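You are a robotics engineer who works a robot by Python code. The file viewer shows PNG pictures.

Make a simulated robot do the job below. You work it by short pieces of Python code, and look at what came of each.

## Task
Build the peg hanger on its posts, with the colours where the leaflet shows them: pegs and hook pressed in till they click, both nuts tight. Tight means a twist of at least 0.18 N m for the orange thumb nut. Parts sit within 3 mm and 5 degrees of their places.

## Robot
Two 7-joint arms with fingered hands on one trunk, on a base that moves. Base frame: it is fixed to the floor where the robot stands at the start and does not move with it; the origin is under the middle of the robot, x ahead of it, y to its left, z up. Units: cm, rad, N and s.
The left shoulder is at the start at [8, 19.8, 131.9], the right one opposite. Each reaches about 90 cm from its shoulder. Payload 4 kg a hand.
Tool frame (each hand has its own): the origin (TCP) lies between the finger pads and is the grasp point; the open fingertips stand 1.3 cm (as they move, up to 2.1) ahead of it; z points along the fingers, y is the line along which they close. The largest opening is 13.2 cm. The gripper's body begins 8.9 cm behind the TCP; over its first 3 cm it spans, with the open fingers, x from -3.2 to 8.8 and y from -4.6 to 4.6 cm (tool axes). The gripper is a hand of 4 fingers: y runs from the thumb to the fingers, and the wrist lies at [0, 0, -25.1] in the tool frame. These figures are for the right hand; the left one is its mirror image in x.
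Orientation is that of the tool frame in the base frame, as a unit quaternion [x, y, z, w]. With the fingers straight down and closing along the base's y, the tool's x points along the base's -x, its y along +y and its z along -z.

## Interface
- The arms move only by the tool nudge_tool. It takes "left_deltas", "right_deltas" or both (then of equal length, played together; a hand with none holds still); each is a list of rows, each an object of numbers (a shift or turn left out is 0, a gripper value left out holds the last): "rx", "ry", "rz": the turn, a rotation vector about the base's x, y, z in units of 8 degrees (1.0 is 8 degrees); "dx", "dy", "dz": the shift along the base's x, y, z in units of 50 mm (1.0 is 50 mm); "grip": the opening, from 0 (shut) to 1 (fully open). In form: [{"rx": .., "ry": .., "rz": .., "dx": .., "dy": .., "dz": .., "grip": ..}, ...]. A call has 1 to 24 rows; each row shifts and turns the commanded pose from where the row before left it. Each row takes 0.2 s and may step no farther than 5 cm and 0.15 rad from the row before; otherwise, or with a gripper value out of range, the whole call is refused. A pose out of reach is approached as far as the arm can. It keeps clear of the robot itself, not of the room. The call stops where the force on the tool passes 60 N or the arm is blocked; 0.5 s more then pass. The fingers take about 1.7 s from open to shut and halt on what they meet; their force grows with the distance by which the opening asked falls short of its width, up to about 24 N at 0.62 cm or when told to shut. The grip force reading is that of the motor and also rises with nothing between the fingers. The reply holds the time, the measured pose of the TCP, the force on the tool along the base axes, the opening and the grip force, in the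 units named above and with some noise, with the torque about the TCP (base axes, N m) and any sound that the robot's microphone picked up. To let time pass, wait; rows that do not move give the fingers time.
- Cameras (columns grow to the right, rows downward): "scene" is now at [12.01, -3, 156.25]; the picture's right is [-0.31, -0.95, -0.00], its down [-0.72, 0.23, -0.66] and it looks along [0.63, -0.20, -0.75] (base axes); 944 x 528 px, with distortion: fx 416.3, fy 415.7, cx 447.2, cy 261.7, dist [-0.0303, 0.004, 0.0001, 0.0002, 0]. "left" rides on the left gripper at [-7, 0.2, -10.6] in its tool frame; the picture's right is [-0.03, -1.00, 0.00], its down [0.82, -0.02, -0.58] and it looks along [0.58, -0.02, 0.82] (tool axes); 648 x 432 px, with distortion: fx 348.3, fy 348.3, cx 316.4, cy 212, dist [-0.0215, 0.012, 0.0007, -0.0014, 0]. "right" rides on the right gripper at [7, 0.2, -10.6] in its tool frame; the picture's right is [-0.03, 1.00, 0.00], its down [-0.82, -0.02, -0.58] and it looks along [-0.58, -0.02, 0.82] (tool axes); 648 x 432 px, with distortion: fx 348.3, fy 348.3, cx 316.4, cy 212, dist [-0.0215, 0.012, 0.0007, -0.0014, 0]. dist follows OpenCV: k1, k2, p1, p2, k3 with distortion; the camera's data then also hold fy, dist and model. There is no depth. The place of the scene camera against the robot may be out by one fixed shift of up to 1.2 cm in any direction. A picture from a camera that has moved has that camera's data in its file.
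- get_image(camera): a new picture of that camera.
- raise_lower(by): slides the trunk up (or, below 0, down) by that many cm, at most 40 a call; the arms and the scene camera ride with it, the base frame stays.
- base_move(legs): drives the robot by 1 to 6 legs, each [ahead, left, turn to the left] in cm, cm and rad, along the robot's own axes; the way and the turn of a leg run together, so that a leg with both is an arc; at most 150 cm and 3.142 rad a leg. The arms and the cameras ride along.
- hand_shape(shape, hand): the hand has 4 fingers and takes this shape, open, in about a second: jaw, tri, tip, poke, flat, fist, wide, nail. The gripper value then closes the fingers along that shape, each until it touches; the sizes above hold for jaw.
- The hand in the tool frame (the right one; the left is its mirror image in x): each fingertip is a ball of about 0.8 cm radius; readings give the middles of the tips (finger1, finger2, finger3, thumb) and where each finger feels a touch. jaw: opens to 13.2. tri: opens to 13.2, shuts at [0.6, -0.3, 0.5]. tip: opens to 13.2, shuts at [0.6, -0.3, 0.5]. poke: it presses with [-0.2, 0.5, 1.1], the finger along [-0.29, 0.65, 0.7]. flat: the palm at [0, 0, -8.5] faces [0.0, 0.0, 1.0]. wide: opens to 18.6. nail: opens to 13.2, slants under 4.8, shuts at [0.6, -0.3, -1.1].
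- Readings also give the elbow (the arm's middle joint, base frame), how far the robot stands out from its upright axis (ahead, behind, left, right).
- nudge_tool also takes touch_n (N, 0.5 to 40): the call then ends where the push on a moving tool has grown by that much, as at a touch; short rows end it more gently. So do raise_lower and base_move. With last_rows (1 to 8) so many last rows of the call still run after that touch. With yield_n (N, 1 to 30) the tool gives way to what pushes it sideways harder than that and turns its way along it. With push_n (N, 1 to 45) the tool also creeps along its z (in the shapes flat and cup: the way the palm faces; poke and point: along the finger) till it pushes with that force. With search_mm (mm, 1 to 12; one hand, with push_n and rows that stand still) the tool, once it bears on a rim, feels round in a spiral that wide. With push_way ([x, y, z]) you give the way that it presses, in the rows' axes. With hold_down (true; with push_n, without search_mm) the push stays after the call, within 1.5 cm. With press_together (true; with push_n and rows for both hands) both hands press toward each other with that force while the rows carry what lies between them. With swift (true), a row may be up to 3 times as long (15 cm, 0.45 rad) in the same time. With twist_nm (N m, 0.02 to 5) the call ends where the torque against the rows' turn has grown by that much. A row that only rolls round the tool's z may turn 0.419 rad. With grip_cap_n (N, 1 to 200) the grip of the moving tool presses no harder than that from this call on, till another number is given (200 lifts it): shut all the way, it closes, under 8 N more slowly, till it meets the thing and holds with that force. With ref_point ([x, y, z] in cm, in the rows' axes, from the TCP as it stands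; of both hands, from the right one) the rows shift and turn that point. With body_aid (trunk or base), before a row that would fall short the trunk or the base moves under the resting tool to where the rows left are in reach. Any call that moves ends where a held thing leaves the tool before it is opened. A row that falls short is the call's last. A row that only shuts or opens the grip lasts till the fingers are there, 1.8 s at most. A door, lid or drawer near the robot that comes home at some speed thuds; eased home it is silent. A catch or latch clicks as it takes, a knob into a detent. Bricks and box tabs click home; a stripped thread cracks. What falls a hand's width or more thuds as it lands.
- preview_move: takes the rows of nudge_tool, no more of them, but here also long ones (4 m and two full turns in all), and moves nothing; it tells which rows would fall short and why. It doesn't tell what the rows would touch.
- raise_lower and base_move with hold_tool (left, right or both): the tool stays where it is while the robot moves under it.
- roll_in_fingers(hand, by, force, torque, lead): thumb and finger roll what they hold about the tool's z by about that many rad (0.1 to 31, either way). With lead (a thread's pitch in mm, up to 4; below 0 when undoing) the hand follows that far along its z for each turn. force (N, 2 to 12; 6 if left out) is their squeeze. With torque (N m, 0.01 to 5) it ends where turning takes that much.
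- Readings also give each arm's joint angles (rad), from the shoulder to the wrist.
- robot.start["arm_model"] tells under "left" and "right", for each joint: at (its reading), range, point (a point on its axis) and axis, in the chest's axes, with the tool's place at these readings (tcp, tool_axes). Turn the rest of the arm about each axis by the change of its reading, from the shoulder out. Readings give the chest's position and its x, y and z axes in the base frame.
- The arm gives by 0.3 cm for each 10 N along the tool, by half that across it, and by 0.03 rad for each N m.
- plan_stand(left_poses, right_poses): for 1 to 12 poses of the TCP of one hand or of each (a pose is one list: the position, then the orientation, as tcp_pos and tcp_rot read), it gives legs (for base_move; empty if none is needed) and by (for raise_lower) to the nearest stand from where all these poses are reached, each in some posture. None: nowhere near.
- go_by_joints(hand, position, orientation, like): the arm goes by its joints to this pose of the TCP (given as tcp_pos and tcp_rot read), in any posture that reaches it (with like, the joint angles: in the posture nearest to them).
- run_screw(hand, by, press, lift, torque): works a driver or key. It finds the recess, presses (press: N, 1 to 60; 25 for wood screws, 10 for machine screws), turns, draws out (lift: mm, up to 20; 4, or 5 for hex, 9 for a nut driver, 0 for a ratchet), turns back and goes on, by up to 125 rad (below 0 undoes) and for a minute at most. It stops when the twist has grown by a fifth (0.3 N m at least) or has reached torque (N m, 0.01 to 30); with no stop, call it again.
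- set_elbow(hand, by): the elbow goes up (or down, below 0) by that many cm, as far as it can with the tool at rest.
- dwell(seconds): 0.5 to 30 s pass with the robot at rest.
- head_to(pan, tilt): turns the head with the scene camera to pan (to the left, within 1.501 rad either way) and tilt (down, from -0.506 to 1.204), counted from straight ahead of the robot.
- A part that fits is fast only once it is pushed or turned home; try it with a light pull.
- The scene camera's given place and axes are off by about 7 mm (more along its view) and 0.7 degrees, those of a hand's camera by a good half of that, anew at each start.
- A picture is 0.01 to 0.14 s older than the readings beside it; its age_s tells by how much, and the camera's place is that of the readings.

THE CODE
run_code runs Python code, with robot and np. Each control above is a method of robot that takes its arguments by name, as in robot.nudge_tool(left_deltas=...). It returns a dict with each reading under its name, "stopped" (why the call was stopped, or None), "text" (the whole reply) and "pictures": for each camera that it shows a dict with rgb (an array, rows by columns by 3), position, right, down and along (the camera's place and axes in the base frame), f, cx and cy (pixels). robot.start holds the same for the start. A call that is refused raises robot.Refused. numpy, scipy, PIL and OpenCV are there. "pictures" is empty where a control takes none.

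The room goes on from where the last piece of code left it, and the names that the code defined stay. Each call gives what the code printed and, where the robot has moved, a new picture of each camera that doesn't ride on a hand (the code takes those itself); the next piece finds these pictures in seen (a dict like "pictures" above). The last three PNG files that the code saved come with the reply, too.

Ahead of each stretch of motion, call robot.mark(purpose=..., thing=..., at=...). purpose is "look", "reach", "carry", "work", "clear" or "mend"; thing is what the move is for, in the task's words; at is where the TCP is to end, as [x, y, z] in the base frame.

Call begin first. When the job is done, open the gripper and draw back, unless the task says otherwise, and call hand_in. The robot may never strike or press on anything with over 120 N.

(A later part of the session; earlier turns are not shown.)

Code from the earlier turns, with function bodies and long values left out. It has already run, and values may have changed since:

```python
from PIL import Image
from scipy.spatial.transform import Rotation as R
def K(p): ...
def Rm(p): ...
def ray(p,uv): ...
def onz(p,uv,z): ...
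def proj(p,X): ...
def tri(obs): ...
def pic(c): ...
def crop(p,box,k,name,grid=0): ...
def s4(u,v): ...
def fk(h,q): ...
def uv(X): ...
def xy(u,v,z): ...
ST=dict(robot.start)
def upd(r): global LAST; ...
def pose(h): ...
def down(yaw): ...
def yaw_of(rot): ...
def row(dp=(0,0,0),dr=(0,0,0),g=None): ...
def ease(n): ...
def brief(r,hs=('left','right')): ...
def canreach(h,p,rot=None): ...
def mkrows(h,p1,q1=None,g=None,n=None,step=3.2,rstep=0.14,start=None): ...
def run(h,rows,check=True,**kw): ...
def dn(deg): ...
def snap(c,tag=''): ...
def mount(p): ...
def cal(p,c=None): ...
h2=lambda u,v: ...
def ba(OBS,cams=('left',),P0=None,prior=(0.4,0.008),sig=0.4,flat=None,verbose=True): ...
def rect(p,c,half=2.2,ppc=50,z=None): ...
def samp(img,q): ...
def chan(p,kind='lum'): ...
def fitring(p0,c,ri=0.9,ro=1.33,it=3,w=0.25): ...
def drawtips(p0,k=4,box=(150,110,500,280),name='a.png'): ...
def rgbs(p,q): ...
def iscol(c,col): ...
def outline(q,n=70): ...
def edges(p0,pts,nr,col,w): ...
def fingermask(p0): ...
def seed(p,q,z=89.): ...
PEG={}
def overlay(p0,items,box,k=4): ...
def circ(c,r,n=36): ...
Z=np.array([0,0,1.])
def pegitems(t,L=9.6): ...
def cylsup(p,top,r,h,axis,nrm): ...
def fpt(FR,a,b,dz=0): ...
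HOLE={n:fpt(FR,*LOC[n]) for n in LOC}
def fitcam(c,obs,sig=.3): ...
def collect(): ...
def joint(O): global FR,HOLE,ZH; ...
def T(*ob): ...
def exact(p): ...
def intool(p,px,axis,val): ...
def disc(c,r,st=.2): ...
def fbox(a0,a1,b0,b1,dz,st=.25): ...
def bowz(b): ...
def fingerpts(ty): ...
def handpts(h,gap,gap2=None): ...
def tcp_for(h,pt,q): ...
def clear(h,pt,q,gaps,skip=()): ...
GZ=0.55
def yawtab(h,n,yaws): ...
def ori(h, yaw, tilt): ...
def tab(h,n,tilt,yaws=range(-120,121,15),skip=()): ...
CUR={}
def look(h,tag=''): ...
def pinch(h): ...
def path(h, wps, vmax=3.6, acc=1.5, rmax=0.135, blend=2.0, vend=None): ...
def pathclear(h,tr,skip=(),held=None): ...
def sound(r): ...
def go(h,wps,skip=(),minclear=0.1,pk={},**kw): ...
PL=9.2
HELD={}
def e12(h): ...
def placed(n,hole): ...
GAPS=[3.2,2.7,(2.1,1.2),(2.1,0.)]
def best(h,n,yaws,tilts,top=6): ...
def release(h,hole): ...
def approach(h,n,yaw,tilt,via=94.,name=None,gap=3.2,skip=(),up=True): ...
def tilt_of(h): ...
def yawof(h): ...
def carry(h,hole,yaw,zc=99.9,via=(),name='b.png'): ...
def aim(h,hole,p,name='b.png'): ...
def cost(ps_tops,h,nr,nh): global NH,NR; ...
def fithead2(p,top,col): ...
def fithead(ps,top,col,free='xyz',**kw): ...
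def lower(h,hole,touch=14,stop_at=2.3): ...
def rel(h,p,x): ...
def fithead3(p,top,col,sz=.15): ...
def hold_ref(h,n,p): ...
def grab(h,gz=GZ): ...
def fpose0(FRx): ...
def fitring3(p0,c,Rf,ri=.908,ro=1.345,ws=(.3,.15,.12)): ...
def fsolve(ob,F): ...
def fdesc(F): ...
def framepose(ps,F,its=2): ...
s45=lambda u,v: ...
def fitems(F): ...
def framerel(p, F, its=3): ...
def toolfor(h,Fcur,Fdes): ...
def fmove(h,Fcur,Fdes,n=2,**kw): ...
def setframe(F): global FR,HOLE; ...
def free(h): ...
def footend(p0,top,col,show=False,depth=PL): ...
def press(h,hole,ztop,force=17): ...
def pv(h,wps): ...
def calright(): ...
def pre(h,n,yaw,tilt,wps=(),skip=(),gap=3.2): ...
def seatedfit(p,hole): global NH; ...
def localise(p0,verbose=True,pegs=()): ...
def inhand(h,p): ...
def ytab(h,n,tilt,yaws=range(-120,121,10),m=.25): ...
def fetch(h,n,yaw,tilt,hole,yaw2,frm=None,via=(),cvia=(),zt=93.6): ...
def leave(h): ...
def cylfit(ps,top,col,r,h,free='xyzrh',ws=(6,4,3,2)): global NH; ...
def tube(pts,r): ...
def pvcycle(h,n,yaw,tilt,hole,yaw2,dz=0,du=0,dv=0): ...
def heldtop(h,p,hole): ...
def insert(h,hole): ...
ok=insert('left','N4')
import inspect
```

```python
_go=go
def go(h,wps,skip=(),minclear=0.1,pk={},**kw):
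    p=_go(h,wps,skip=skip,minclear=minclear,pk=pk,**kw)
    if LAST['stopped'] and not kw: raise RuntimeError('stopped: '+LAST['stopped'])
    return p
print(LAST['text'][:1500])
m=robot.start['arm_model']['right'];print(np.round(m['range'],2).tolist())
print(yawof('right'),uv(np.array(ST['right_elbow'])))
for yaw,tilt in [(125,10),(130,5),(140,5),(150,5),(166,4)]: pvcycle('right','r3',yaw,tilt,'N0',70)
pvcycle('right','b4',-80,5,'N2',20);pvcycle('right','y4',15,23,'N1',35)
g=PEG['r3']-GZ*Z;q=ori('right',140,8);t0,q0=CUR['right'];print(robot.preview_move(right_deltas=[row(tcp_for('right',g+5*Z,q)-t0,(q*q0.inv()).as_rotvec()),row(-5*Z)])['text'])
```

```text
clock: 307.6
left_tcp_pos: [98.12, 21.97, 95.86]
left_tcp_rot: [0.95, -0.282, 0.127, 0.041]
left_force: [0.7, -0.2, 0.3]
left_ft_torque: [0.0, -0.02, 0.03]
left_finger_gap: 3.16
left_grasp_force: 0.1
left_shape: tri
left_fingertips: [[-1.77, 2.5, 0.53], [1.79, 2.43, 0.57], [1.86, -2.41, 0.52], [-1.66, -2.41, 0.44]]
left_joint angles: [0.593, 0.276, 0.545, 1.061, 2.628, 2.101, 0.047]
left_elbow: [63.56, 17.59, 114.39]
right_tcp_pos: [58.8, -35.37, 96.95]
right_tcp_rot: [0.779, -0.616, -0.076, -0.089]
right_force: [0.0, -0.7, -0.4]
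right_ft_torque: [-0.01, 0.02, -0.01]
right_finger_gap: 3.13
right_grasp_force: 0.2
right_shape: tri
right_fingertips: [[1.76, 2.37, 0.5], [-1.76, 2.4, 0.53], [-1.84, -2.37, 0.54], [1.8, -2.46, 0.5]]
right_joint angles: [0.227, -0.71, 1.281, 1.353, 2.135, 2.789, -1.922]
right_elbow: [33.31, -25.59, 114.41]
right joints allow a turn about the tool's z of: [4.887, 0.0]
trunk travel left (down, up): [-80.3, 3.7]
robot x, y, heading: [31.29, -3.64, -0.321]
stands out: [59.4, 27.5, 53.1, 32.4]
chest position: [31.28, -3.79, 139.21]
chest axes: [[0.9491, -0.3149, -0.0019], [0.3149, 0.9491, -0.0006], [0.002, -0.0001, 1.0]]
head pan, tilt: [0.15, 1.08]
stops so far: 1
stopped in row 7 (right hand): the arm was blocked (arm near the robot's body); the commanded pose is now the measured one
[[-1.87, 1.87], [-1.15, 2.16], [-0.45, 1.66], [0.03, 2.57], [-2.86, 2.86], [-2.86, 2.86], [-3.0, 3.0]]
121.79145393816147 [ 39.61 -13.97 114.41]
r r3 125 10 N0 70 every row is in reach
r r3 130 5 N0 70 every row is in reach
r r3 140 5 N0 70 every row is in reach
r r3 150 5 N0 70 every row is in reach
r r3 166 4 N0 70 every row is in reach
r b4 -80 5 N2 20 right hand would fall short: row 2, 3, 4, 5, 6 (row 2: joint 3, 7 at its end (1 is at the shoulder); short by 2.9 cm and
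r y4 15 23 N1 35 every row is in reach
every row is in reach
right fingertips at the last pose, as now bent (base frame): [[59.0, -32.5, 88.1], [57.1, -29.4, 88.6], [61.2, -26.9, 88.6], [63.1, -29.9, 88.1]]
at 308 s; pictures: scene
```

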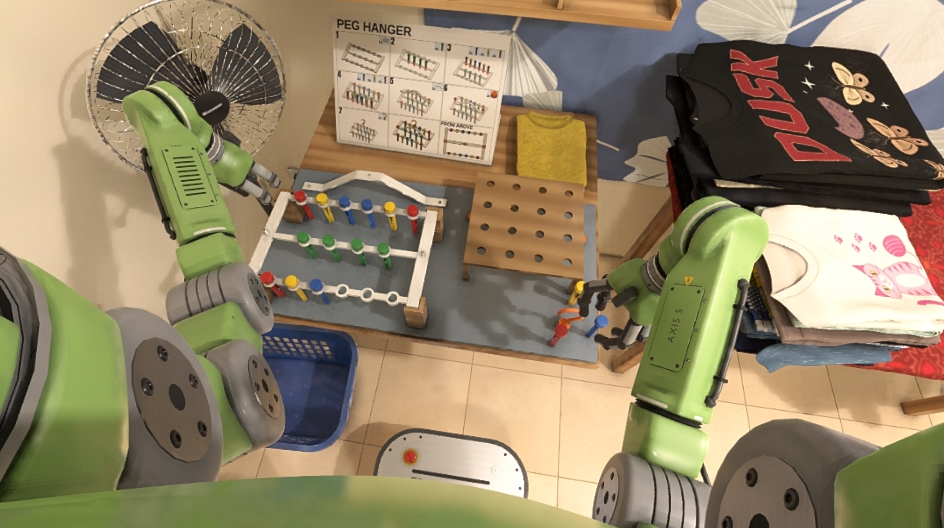

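```python
g=PEG['r3']-GZ*Z
p=pre('right','r3',133,8,[(np.r_[g[:2],93.0],ori('right',131,8),3.2)]);print(HELD['right']['sure'],ST['right_joint angles'],uv(np.array(ST['right_elbow'])))
pvcycle('right','r3',133,8,'N0',70)
```

```text
go right 5 rows; clear (1.63, 'r3') t 309.1 stop None pinch [ 67.77 -10.64  90.64] err [ 0.05  0.06 -0.01] F [0.4, 0.4, 0.7] gap 3.13 []
  no landmarks
  fit ([60], 39.1)
 peg seen [ 67.85 -10.69  88.49] vs [ 0.13  0.01 -0.11] clear (1.32, 'hook')
True [-0.056, -0.627, 1.011, 1.445, 2.297, 2.468, -1.62] [ 38.25 -13.87 112.05]
r r3 133 8 N0 70 every row is in reach
at 309 s; pictures: scene, a.png
```

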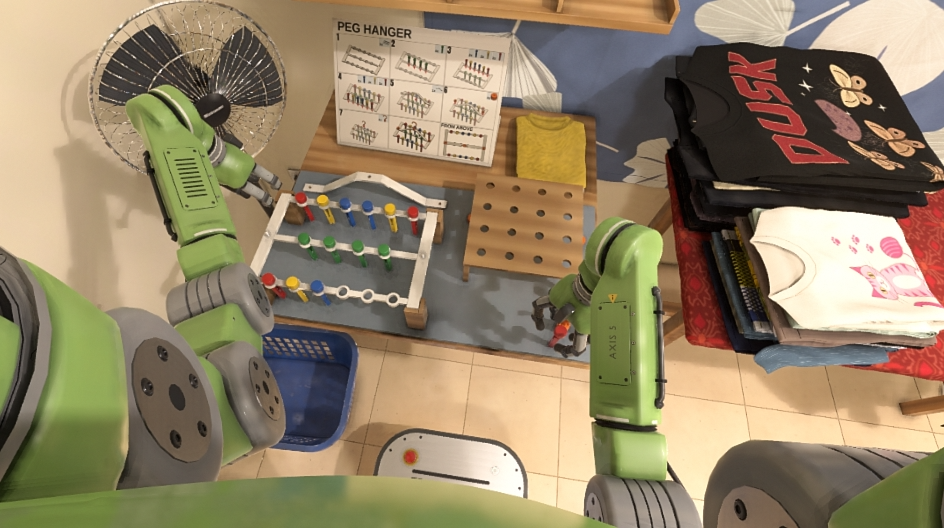

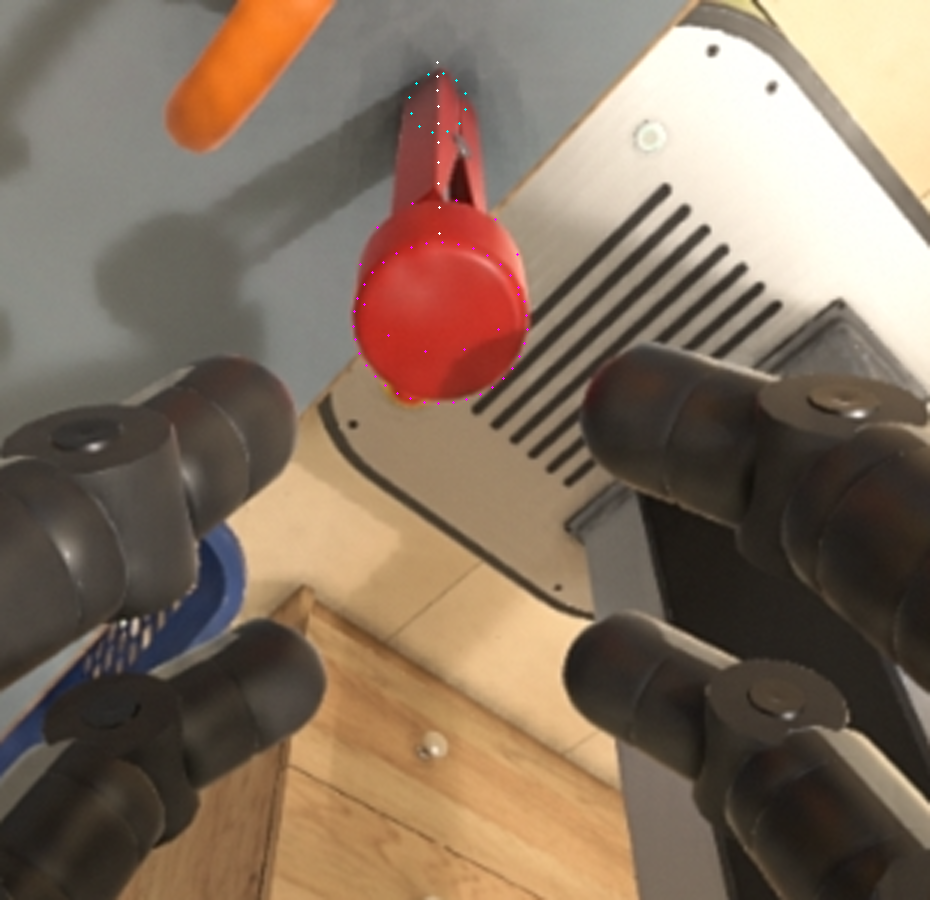

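```python
h='right';p=grab(h);a=crop(p,(220,0,440,230),3,None);Image.fromarray(a).save('a.png')
print(HELD[h]['ok'])
if HELD[h]['ok']:
    hole='N0';H=HELD[h];qz=lambda y:R.from_euler('z',np.radians(y-yawof(h)))*CUR[h][1];g=pinch(h);tg=HOLE[hole]+(PL-GZ+1.2)*Z;q=qz(70)
    robot.mark(purpose='carry',thing='red peg',at=list(tcp_for(h,HOLE[hole]+.8*Z,q)))
    w=[(g+4*Z,),(xy(69.5,6,99.9),qz(95)),(np.r_[tg[:2],99.9],q),(tg,)]
    p=go(h,w,minclear=0.,pk=dict(blend=2));p=aim(h,hole,p,'b.png');print(ST['right_joint angles'],uv(np.array(ST['right_elbow'])))
```

```text
grab None gap 1.62 gf 14.8 F [0.5, 0.6, -1.0] [[1.84, 1.26, 0.4], None, None, [1.89, -0.98, 0.49]] top-pinch [-0.2   0.07  0.61] ([38], 31.4)
True
go right 14 rows; clear (1.31, 'hook') t 314.7 stop None pinch [69.74 21.53 98.71] err [-0.05  0.21  0.24] F [0.5, 0.3, -0.3] gap 1.47 ['right_touch: [[1.94, 1.19, 0.53], -, -, [1.89, -0.99, 0.53]]']
  loc ['f0', 'N0', 'N2', 'f5', 'm3'] [ 0.14 -0.01  0.09] sd [0.01 0.02 0.05] res 3.91
 inhand top-pinch [-0.24  0.06  0.53] foot-top [ 0.13 -0.08] ([38], 34.8) wid 1.34 
 top-hole [-0.02  0.05 10.71] foot-hole [ 0.11 -0.03  1.51]
[-0.838, 0.115, 0.658, 1.257, 2.258, 2.442, 0.265] [ 49.59  -1.71 114.11]
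at 315 s; pictures: scene, a.png, b.png
```

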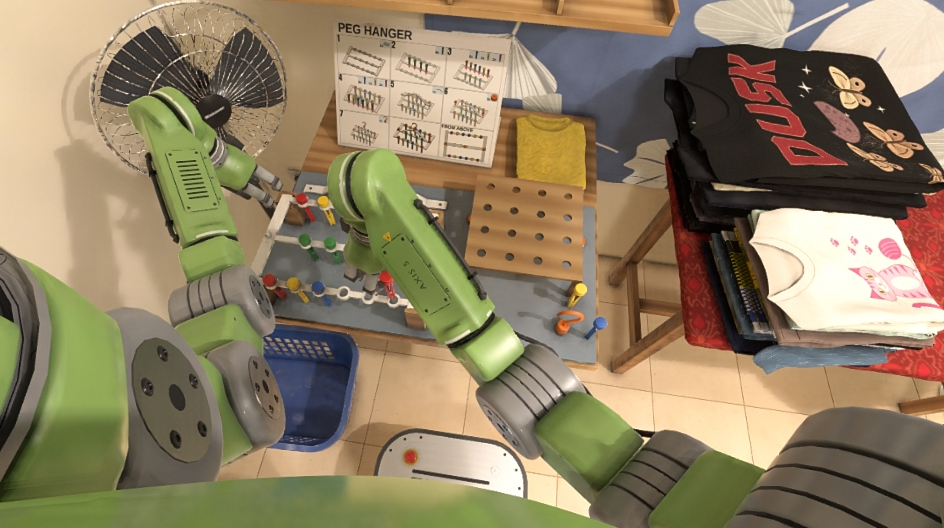

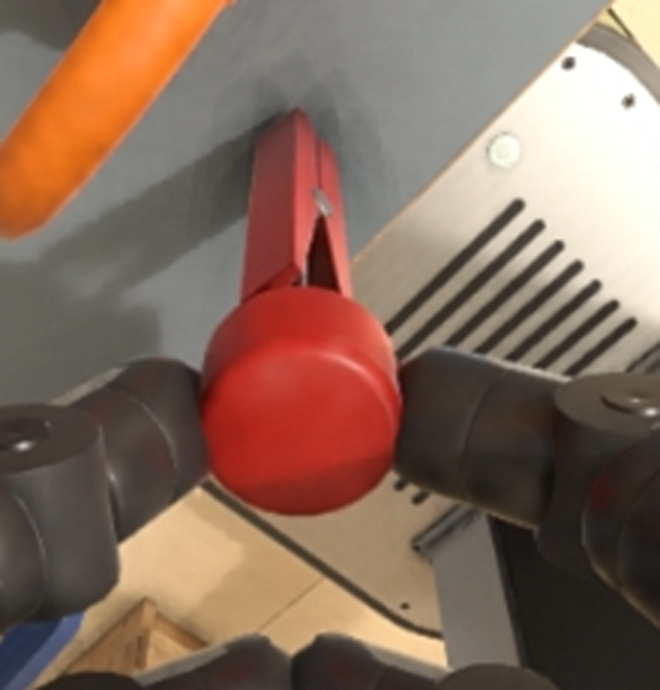

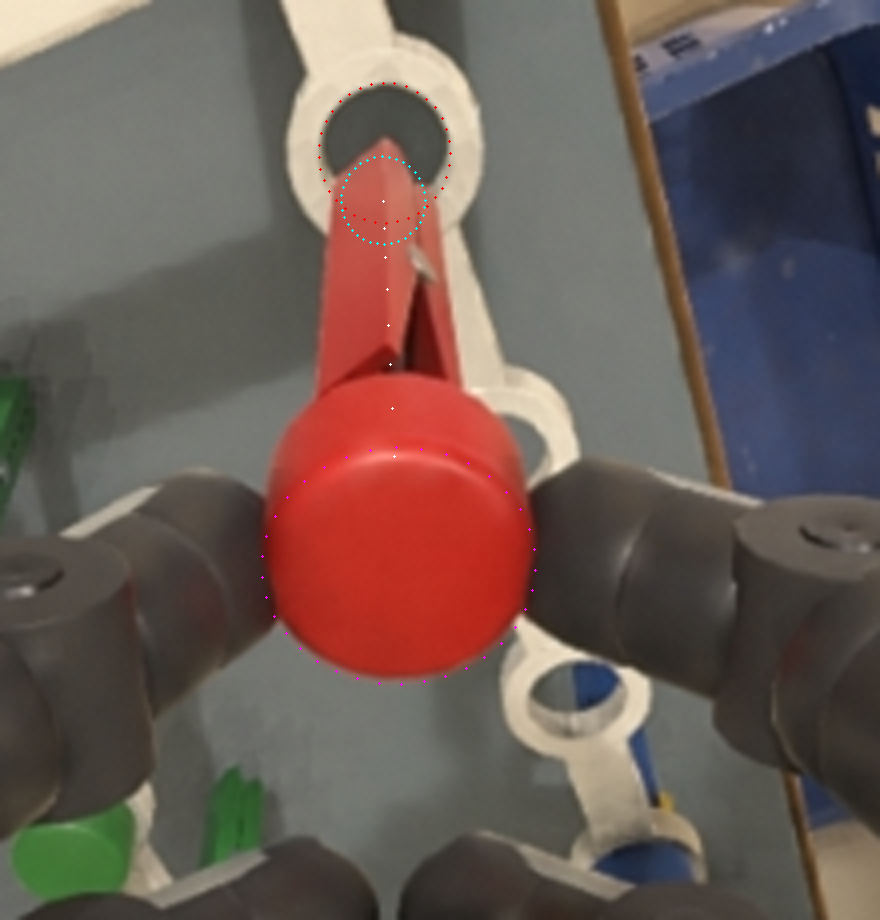

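```python
ok=insert('right','N0');print(ok)
pvcycle('right','b4',-80,5,'N2',20);pvcycle('right','y4',15,23,'N1',35)
print(ytab('right','b4',5,range(-180,181,10)));print(ytab('right','b4',15,range(-180,181,10)));print(ytab('right','y4',15,range(-180,181,10)))
```

```text
loc ['N0', 'N1', 'n4', 'f5', 'm2', 'm3'] [-0.04  0.03  0.1 ] sd [0.01 0.02 0.04] res 1.53
lower 318.1 None [0.5, 0.0, 5.4] None
  top-hole e1,e2,z [-0.05 -0.05  3.9 ] top-pinch [-0.26  0.08  0.72] ([38], 35.2)
 over [-0.17 -0.07  5.04] gap 0.0 None [1.1, 0.6, -0.7]
 press 324.6 HEARD snap | stopped in row 7 (right hand): the force [-0.3, 0.8, 3.8] [-0.05 -0.18  2.02] [[1.81, 0.65, 0.41], [1.8, -0.21, 0.44]] gf 23.7
True
r b4 -80 5 N2 20 every row is in reach
r y4 15 23 N1 35 every row is in reach
b4 5 -160:0.6ho -150:1.1ho -140:1.5ho -130:1.9ho -120:2.2ho -110:2.5ho -100:2.5ho -90:2.2ho -80:1.9ho -70:1.5ho -60:1.2ho -50:0.8ho -40:0.4ho 10:0.3ho
None
b4 15 -160:0.3ho -150:0.9ho -140:1.5ho -130:1.9ho -120:2.2ho -110:2.5ho -100:2.5ho -90:2.2ho -80:1.9ho -70:1.5ho -60:1.2ho -50:0.8ho -40:0.3ho 10:0.3ho
None
y4 15 -180:1.1ra -170:0.8ho -160:0.5ho -150:0.3ho -20:0.3ra -10:0.3ra 0:0.3ra 10:0.3ra 20:0.3ra 30:0.3ra 40:0.3ra 160:0.3ra 170:0.7ra 180:1.1ra
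None
at 325 s; pictures: scene, a.png
```

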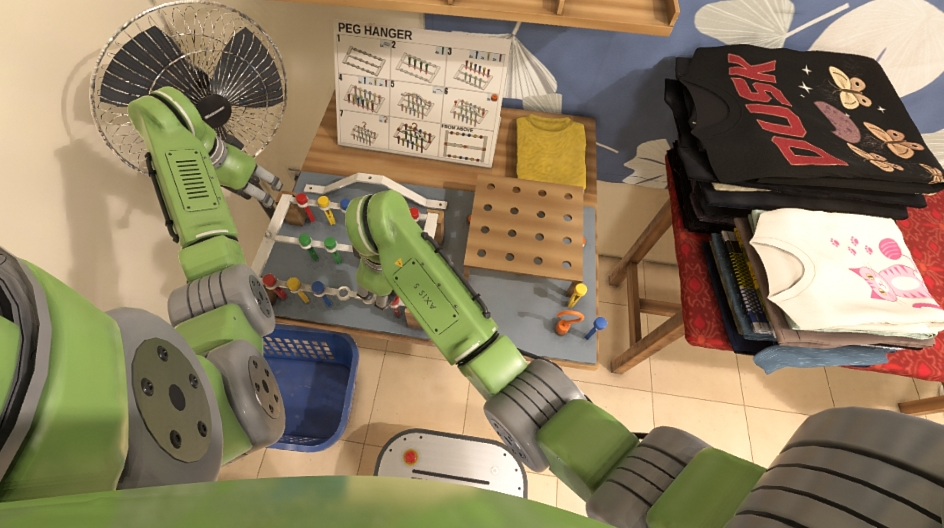

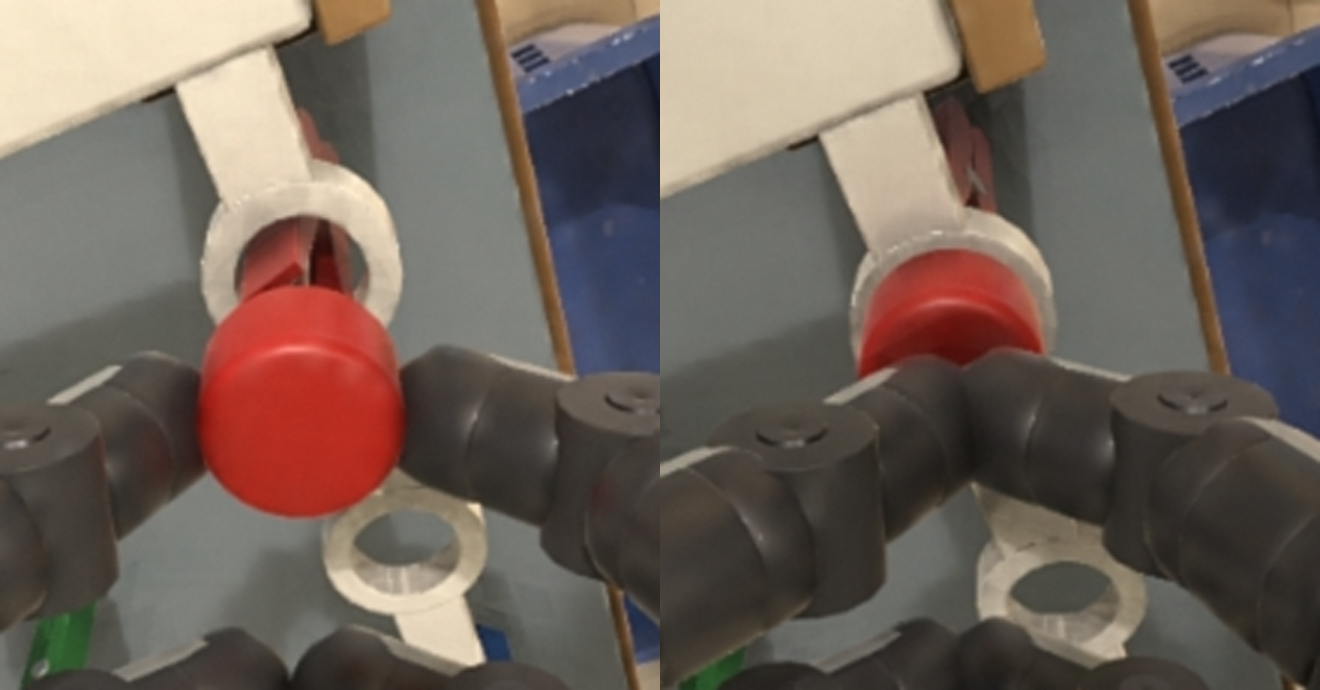

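```python
ok=fetch('right','y4',15,23,'N1',35,frm='N0');print(ok,ST['right_joint angles'])
```

```text
go right 15 rows; clear (1.22, 'frame') t 327.9 stop None pinch [ 77.16 -14.62  90.75] err [-0.02 -0.12  0.1 ] F [-0.8, 0.5, -0.2] gap 3.22 []
  no landmarks
  fit ([55], 43.6)
 peg seen [ 77.11 -14.77  88.66] vs [-0.06 -0.27  0.06] clear (0.76, 'rack')
grab None gap 1.74 gf 16.8 F [0.7, 0.3, 0.2] [[1.84, 1.05, 0.48], None, None, [1.79, -1.13, 0.5]] top-pinch [ 0.01 -0.07  0.56] ([30], 19.1)
go right 18 rows; clear (0.76, 'rack') t 334.0 stop None pinch [69.72 26.47 98.59] err [-0.16  0.15  0.12] F [-0.1, 0.5, 0.1] gap 1.35 ['right_touch: [[1.8, 1.21, 0.64], -, -, [1.73, -1.08, 0.63]]']
  loc ['N2', 'n3', 'n4', 'm0', 'm2', 'm3'] [0.12 0.06 0.11] sd [0.04 0.03 0.06] res 1.9
 inhand top-pinch [ 0.06 -0.03  0.46] foot-top [-0.    0.08] ([38], 30.2) wid 1.32 cut
 top-hole [ 0.15  0.16 10.54] foot-hole [0.15 0.24 1.34]
True [-0.979, 0.117, 0.463, 1.489, 2.292, 2.08, 1.189]
at 334 s; pictures: scene, a.png, b.png
```

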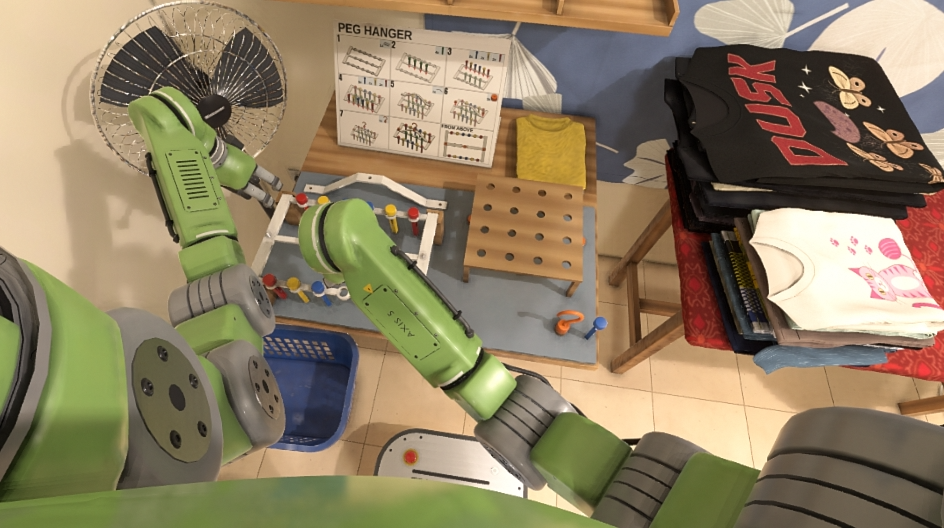

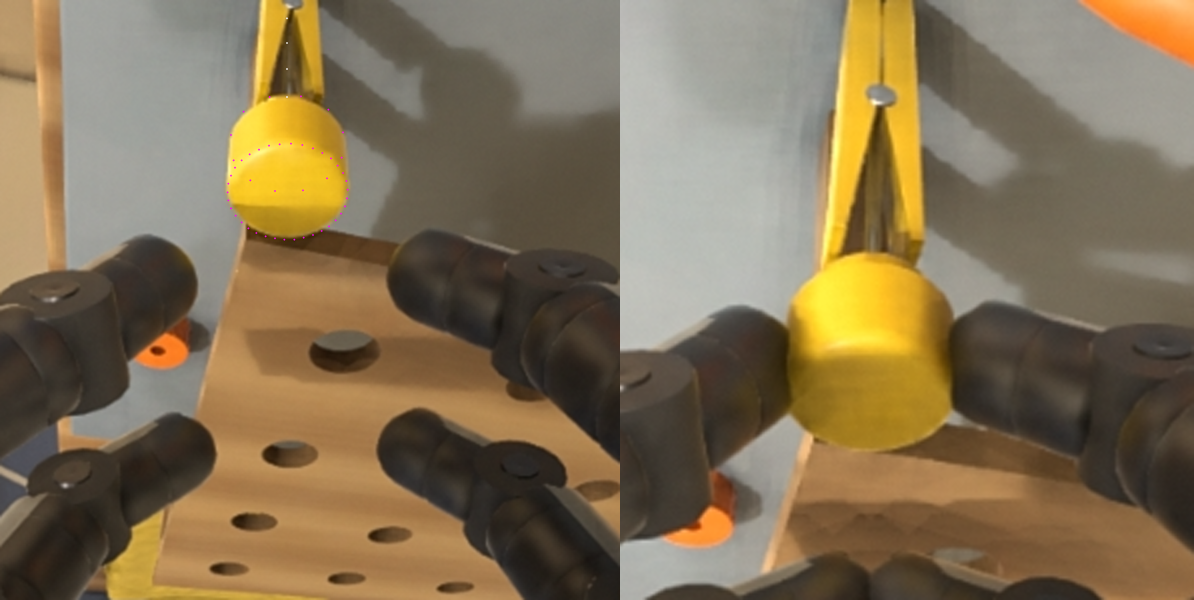

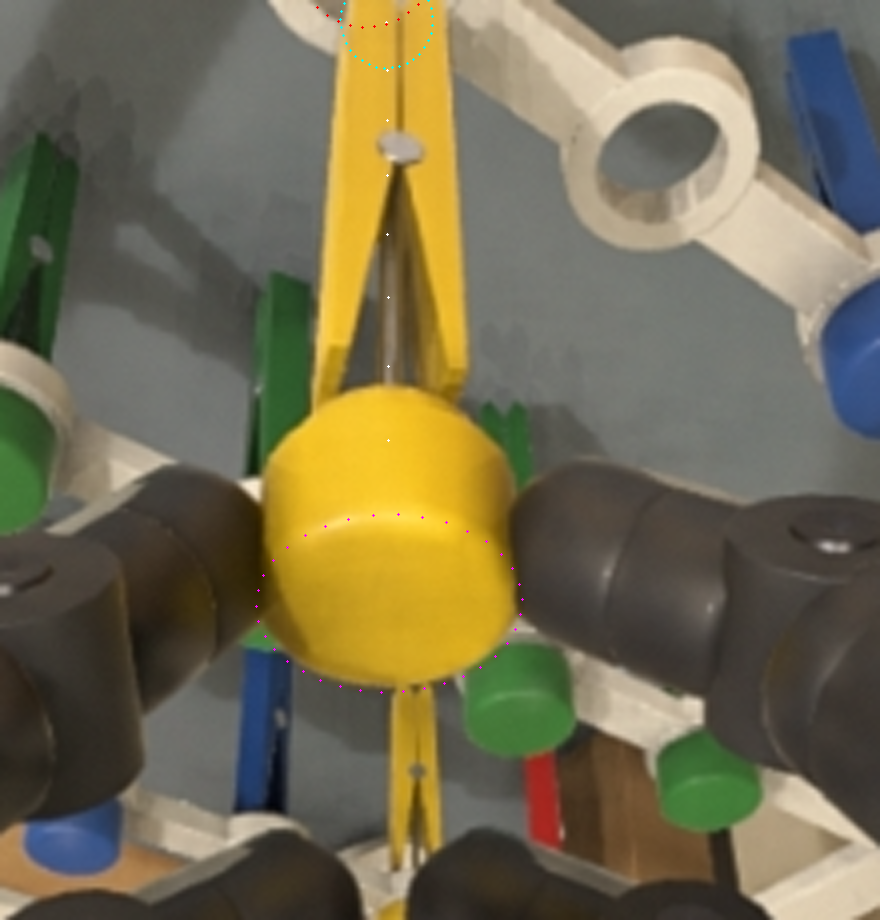

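```python
ok=insert('right','N1');print(ok)
pvcycle('right','b4',-80,5,'N2',20);pvcycle('right','b4',-65,10,'N2',10)
```

```text
loc ['N1', 'f3', 'f4', 'f5'] [-0.02 -0.01  0.16] sd [0.04 0.01 0.05] res 0.76
lower 337.3 None [0.2, 0.2, 0.4] None
  top-hole e1,e2,z [0.1  0.03 3.63] top-pinch [ 0.13 -0.01  0.42] ([43], 32.7)
 over [-0.02 -0.14  4.67] gap 0.0 None [-0.3, 0.8, 0.4]
 press 342.8 HEARD None | stopped in row 7 (right hand): the force [0.3, 1.3, 0.3] [0.13 0.11 2.66] [[1.76, 0.54, 0.48], [1.82, -0.25, 0.35]] gf 23.6
False
r b4 -80 5 N2 20 every row is in reach
r b4 -65 10 N2 10 every row is in reach
at 343 s; pictures: scene, a.png
```

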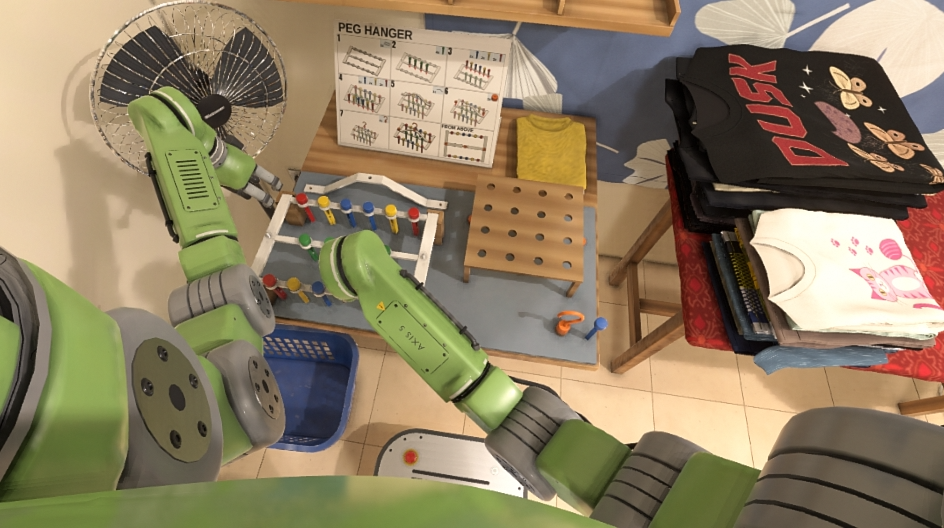

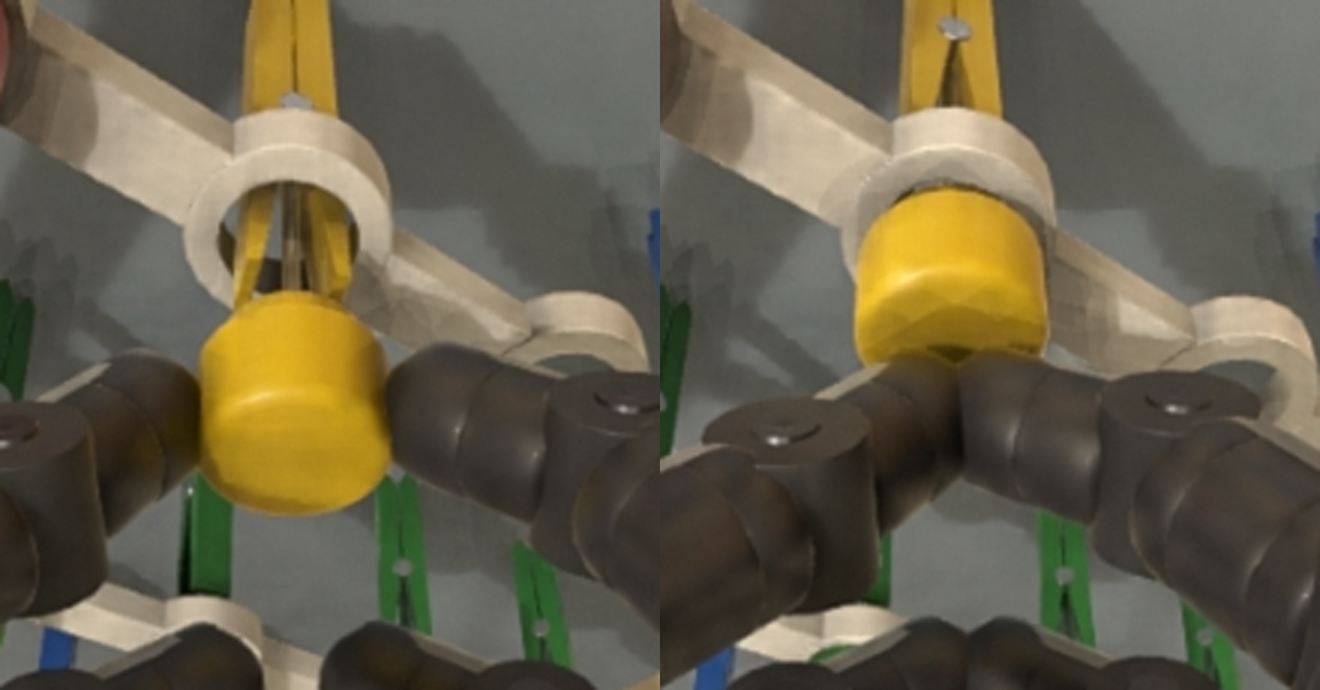

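```python
print([l for l in LAST['text'].split('\n') if 'stop' in l or 'touch' in l])
h='right';c=HOLE['N1']
robot.mark(purpose='work',thing='yellow peg',at=list(tcp_for(h,c+2.1*Z,CUR[h][1])))
r=run(h,[row(-.35*Z)]*5,check=False,touch_n=24);p=look(h)
print(r['clock'],r.get('heard'),r['stopped'],ST[h+'_force'],uv(pinch(h)-c))
Image.fromarray(crop(p,(220,0,440,230),3,None)).save('a.png')
if r.get('heard') and 'snap' in str(r['heard']): placed('y4','N1')
```

```text
['stops so far: 1', "stopped in row 7 (right hand): the force on the tool changed by as much as was asked; the commanded pose now lies on the row's line, as far along as the tool got"]
344.1 snap None [-2.2, -3.2, 23.1] [-0.    0.09  2.22]
at 344 s; pictures: scene, a.png
```

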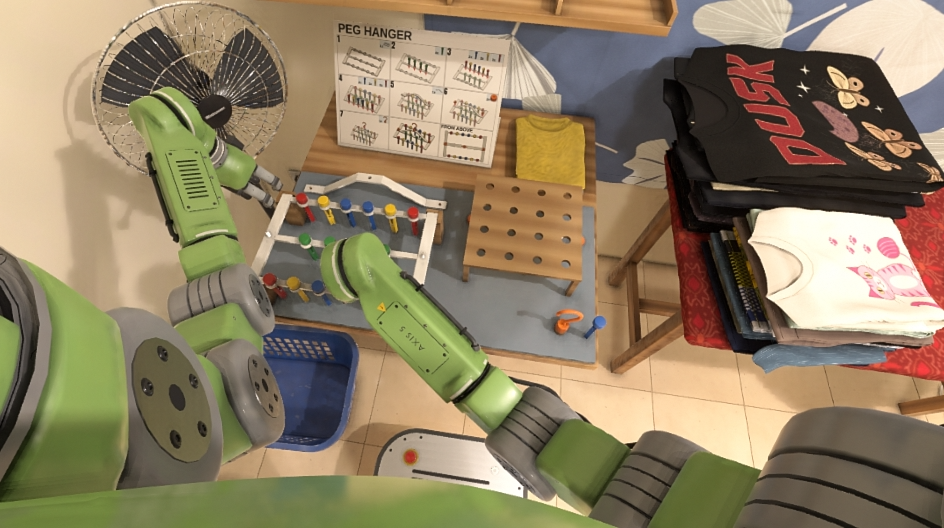

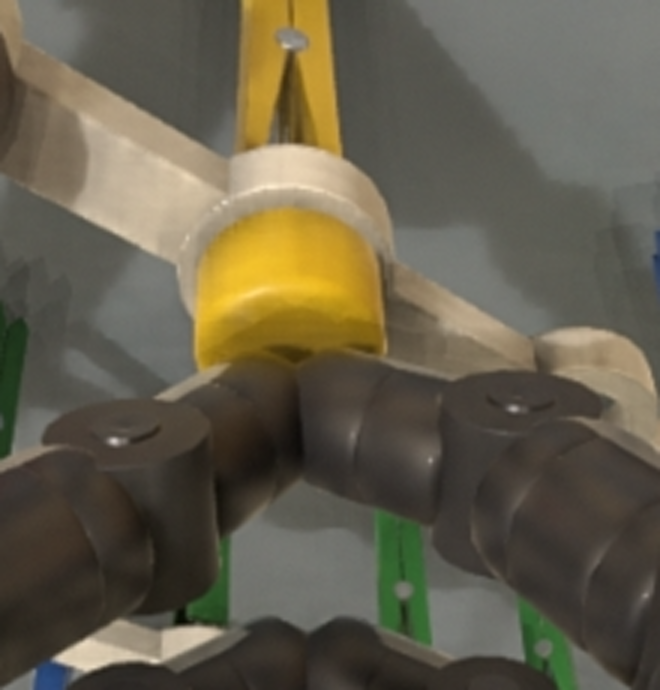

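```python
pvcycle('right','b4',-70,8,'N2',5)
ok=fetch('right','b4',-70,8,'N2',5,frm='N1');print(ok,ST['right_joint angles'])
```

```text
r b4 -70 8 N2 5 every row is in reach
go right 18 rows; clear (0.46, 'frame') t 348.0 stop None pinch [ 70.43 -18.17  90.52] err [-0.19 -0.04 -0.13] F [-0.1, 0.2, 0.1] gap 3.25 []
  no landmarks
  fit ([42], 31.0)
 peg seen [ 70.51 -18.43  88.52] vs [-0.11 -0.3  -0.08] clear (1.54, 'hook')
grab None gap 1.81 gf 16.5 F [0.5, 0.1, -0.5] [[1.79, 1.13, 0.51], None, None, [1.84, -1.07, 0.36]] top-pinch [-0.14 -0.09  0.68] ([25], 19.3)
go right 21 rows; clear (1.94, 'hook') t 355.6 stop None pinch [70.07 31.41 98.44] err [ 0.11  0.09 -0.03] F [0.1, -0.6, -0.1] gap 1.55 ['right_touch: [[1.79, 1.12, 0.61], -, -, [1.8, -1.21, 0.51]]']
  loc ['n0', 'n1', 'f2', 'N2', 'n3', 'n4', 'n5', 'm1', 'm2'] [0.1  0.01 0.12] sd [0.02 0.01 0.05] res 2.1
 inhand top-pinch [-0.15 -0.1   0.63] foot-top [-0.11 -0.26] ([40], 35.6) wid 0.64 
 top-hole [ 0.07 -0.01 10.57] foot-hole [-0.05 -0.27  1.37]
True [-0.991, 0.553, 0.286, 1.07, 2.189, 2.3, 1.599]
at 356 s; pictures: scene, a.png, b.png
```

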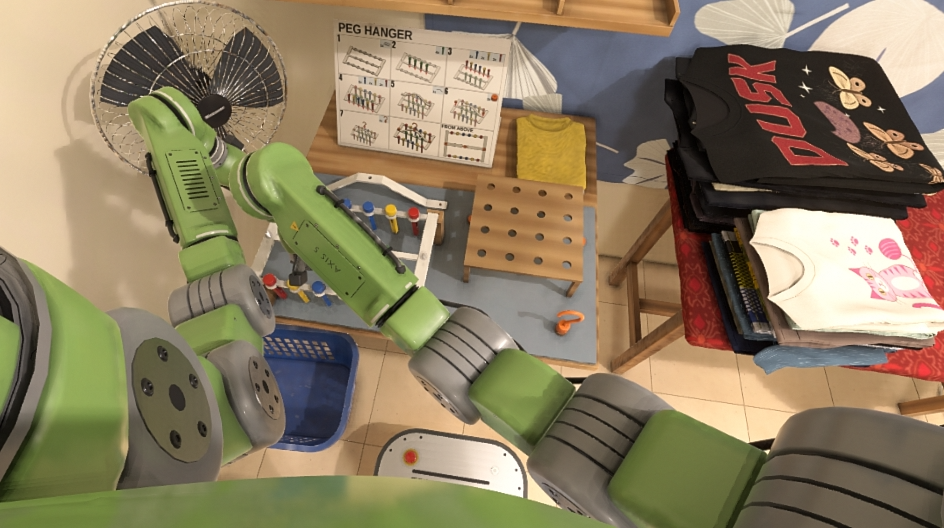

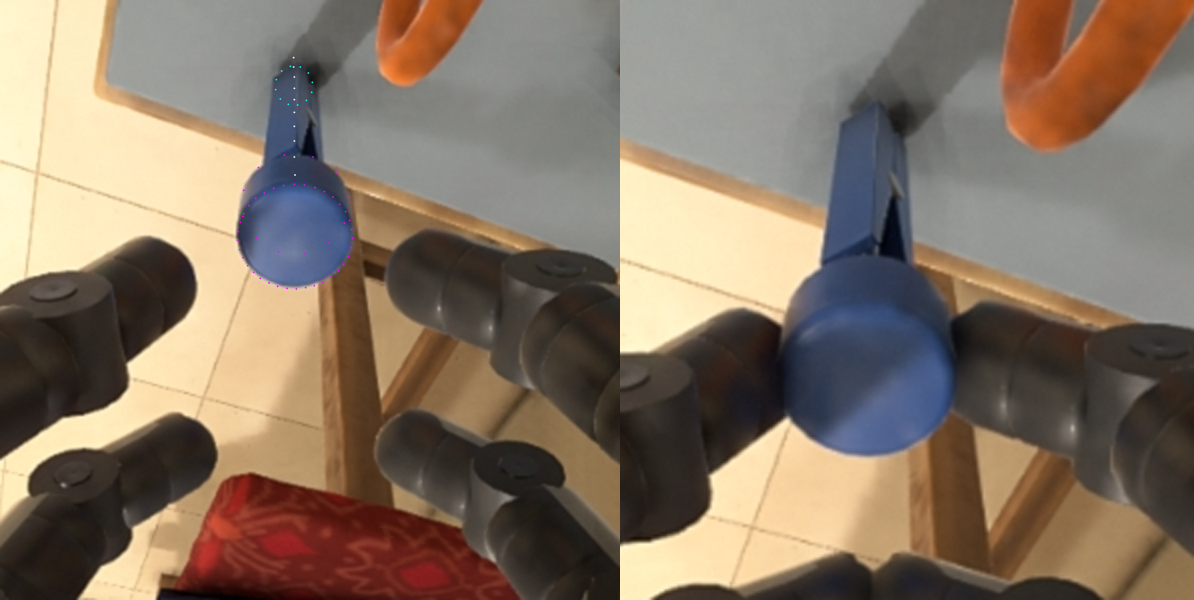

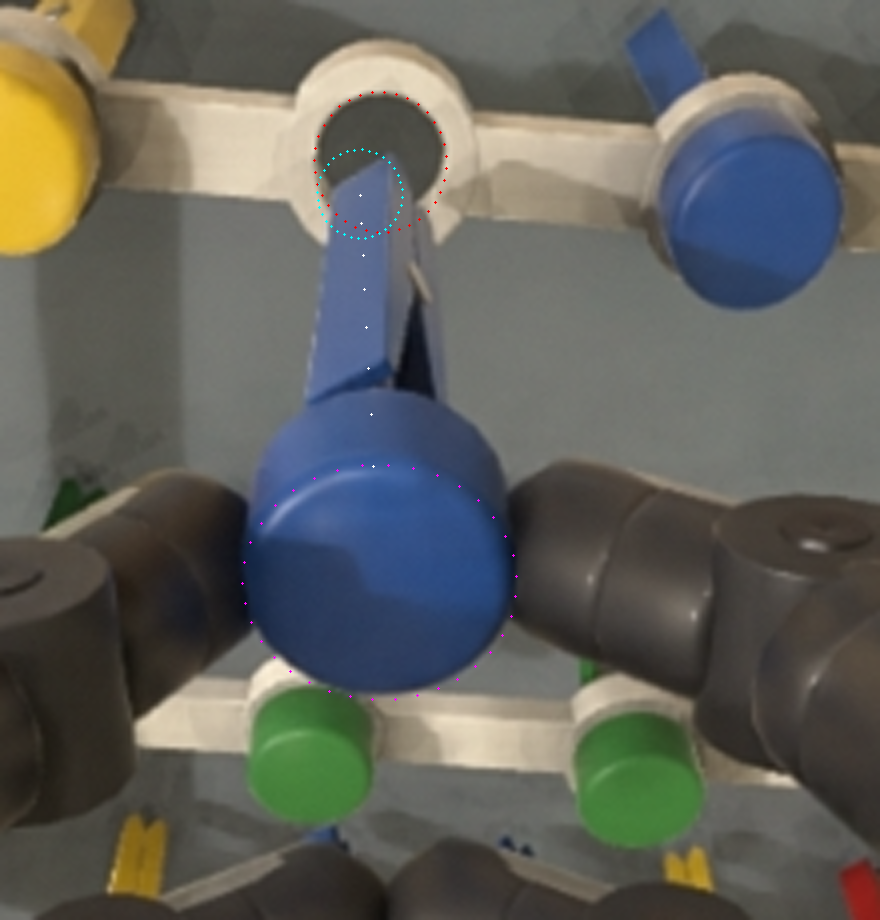

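```python
H=HELD['right'];e1,e2=e12('right');print(e1,e2,H['wtop'],H['wfoot'])
H['wfoot']=H['wtop']-PL*Z-.08*np.r_[e1[:2],0]
ok=insert('right','N2');print(ok)
```

```text
[ 0.97 -0.23  0.  ] [ 0.23  0.97 -0.  ] [76.3   8.   99.19] [76.12  7.78 89.99]
  loc ['n1', 'N2', 'n4'] [0.14 0.18 0.11] sd [0.02 0.01 0.05] res 2.16
lower 358.8 None [-0.8, -0.4, 6.1] None
  top-hole e1,e2,z [0.07 0.05 3.94] top-pinch [-0.12 -0.1   0.69] ([29], 25.1)
 over [-0.09 -0.18  5.02] gap 0.0 None [-0.9, -0.2, 0.0]
 press 365.5 HEARD snap | stopped in row 7 (right hand): the force [0.9, 0.3, 3.1] [-0.01 -0.04  2.19] [[1.76, 0.5, 0.44], [1.8, -0.43, 0.5]] gf 23.8
True
at 366 s; pictures: scene, a.png
```

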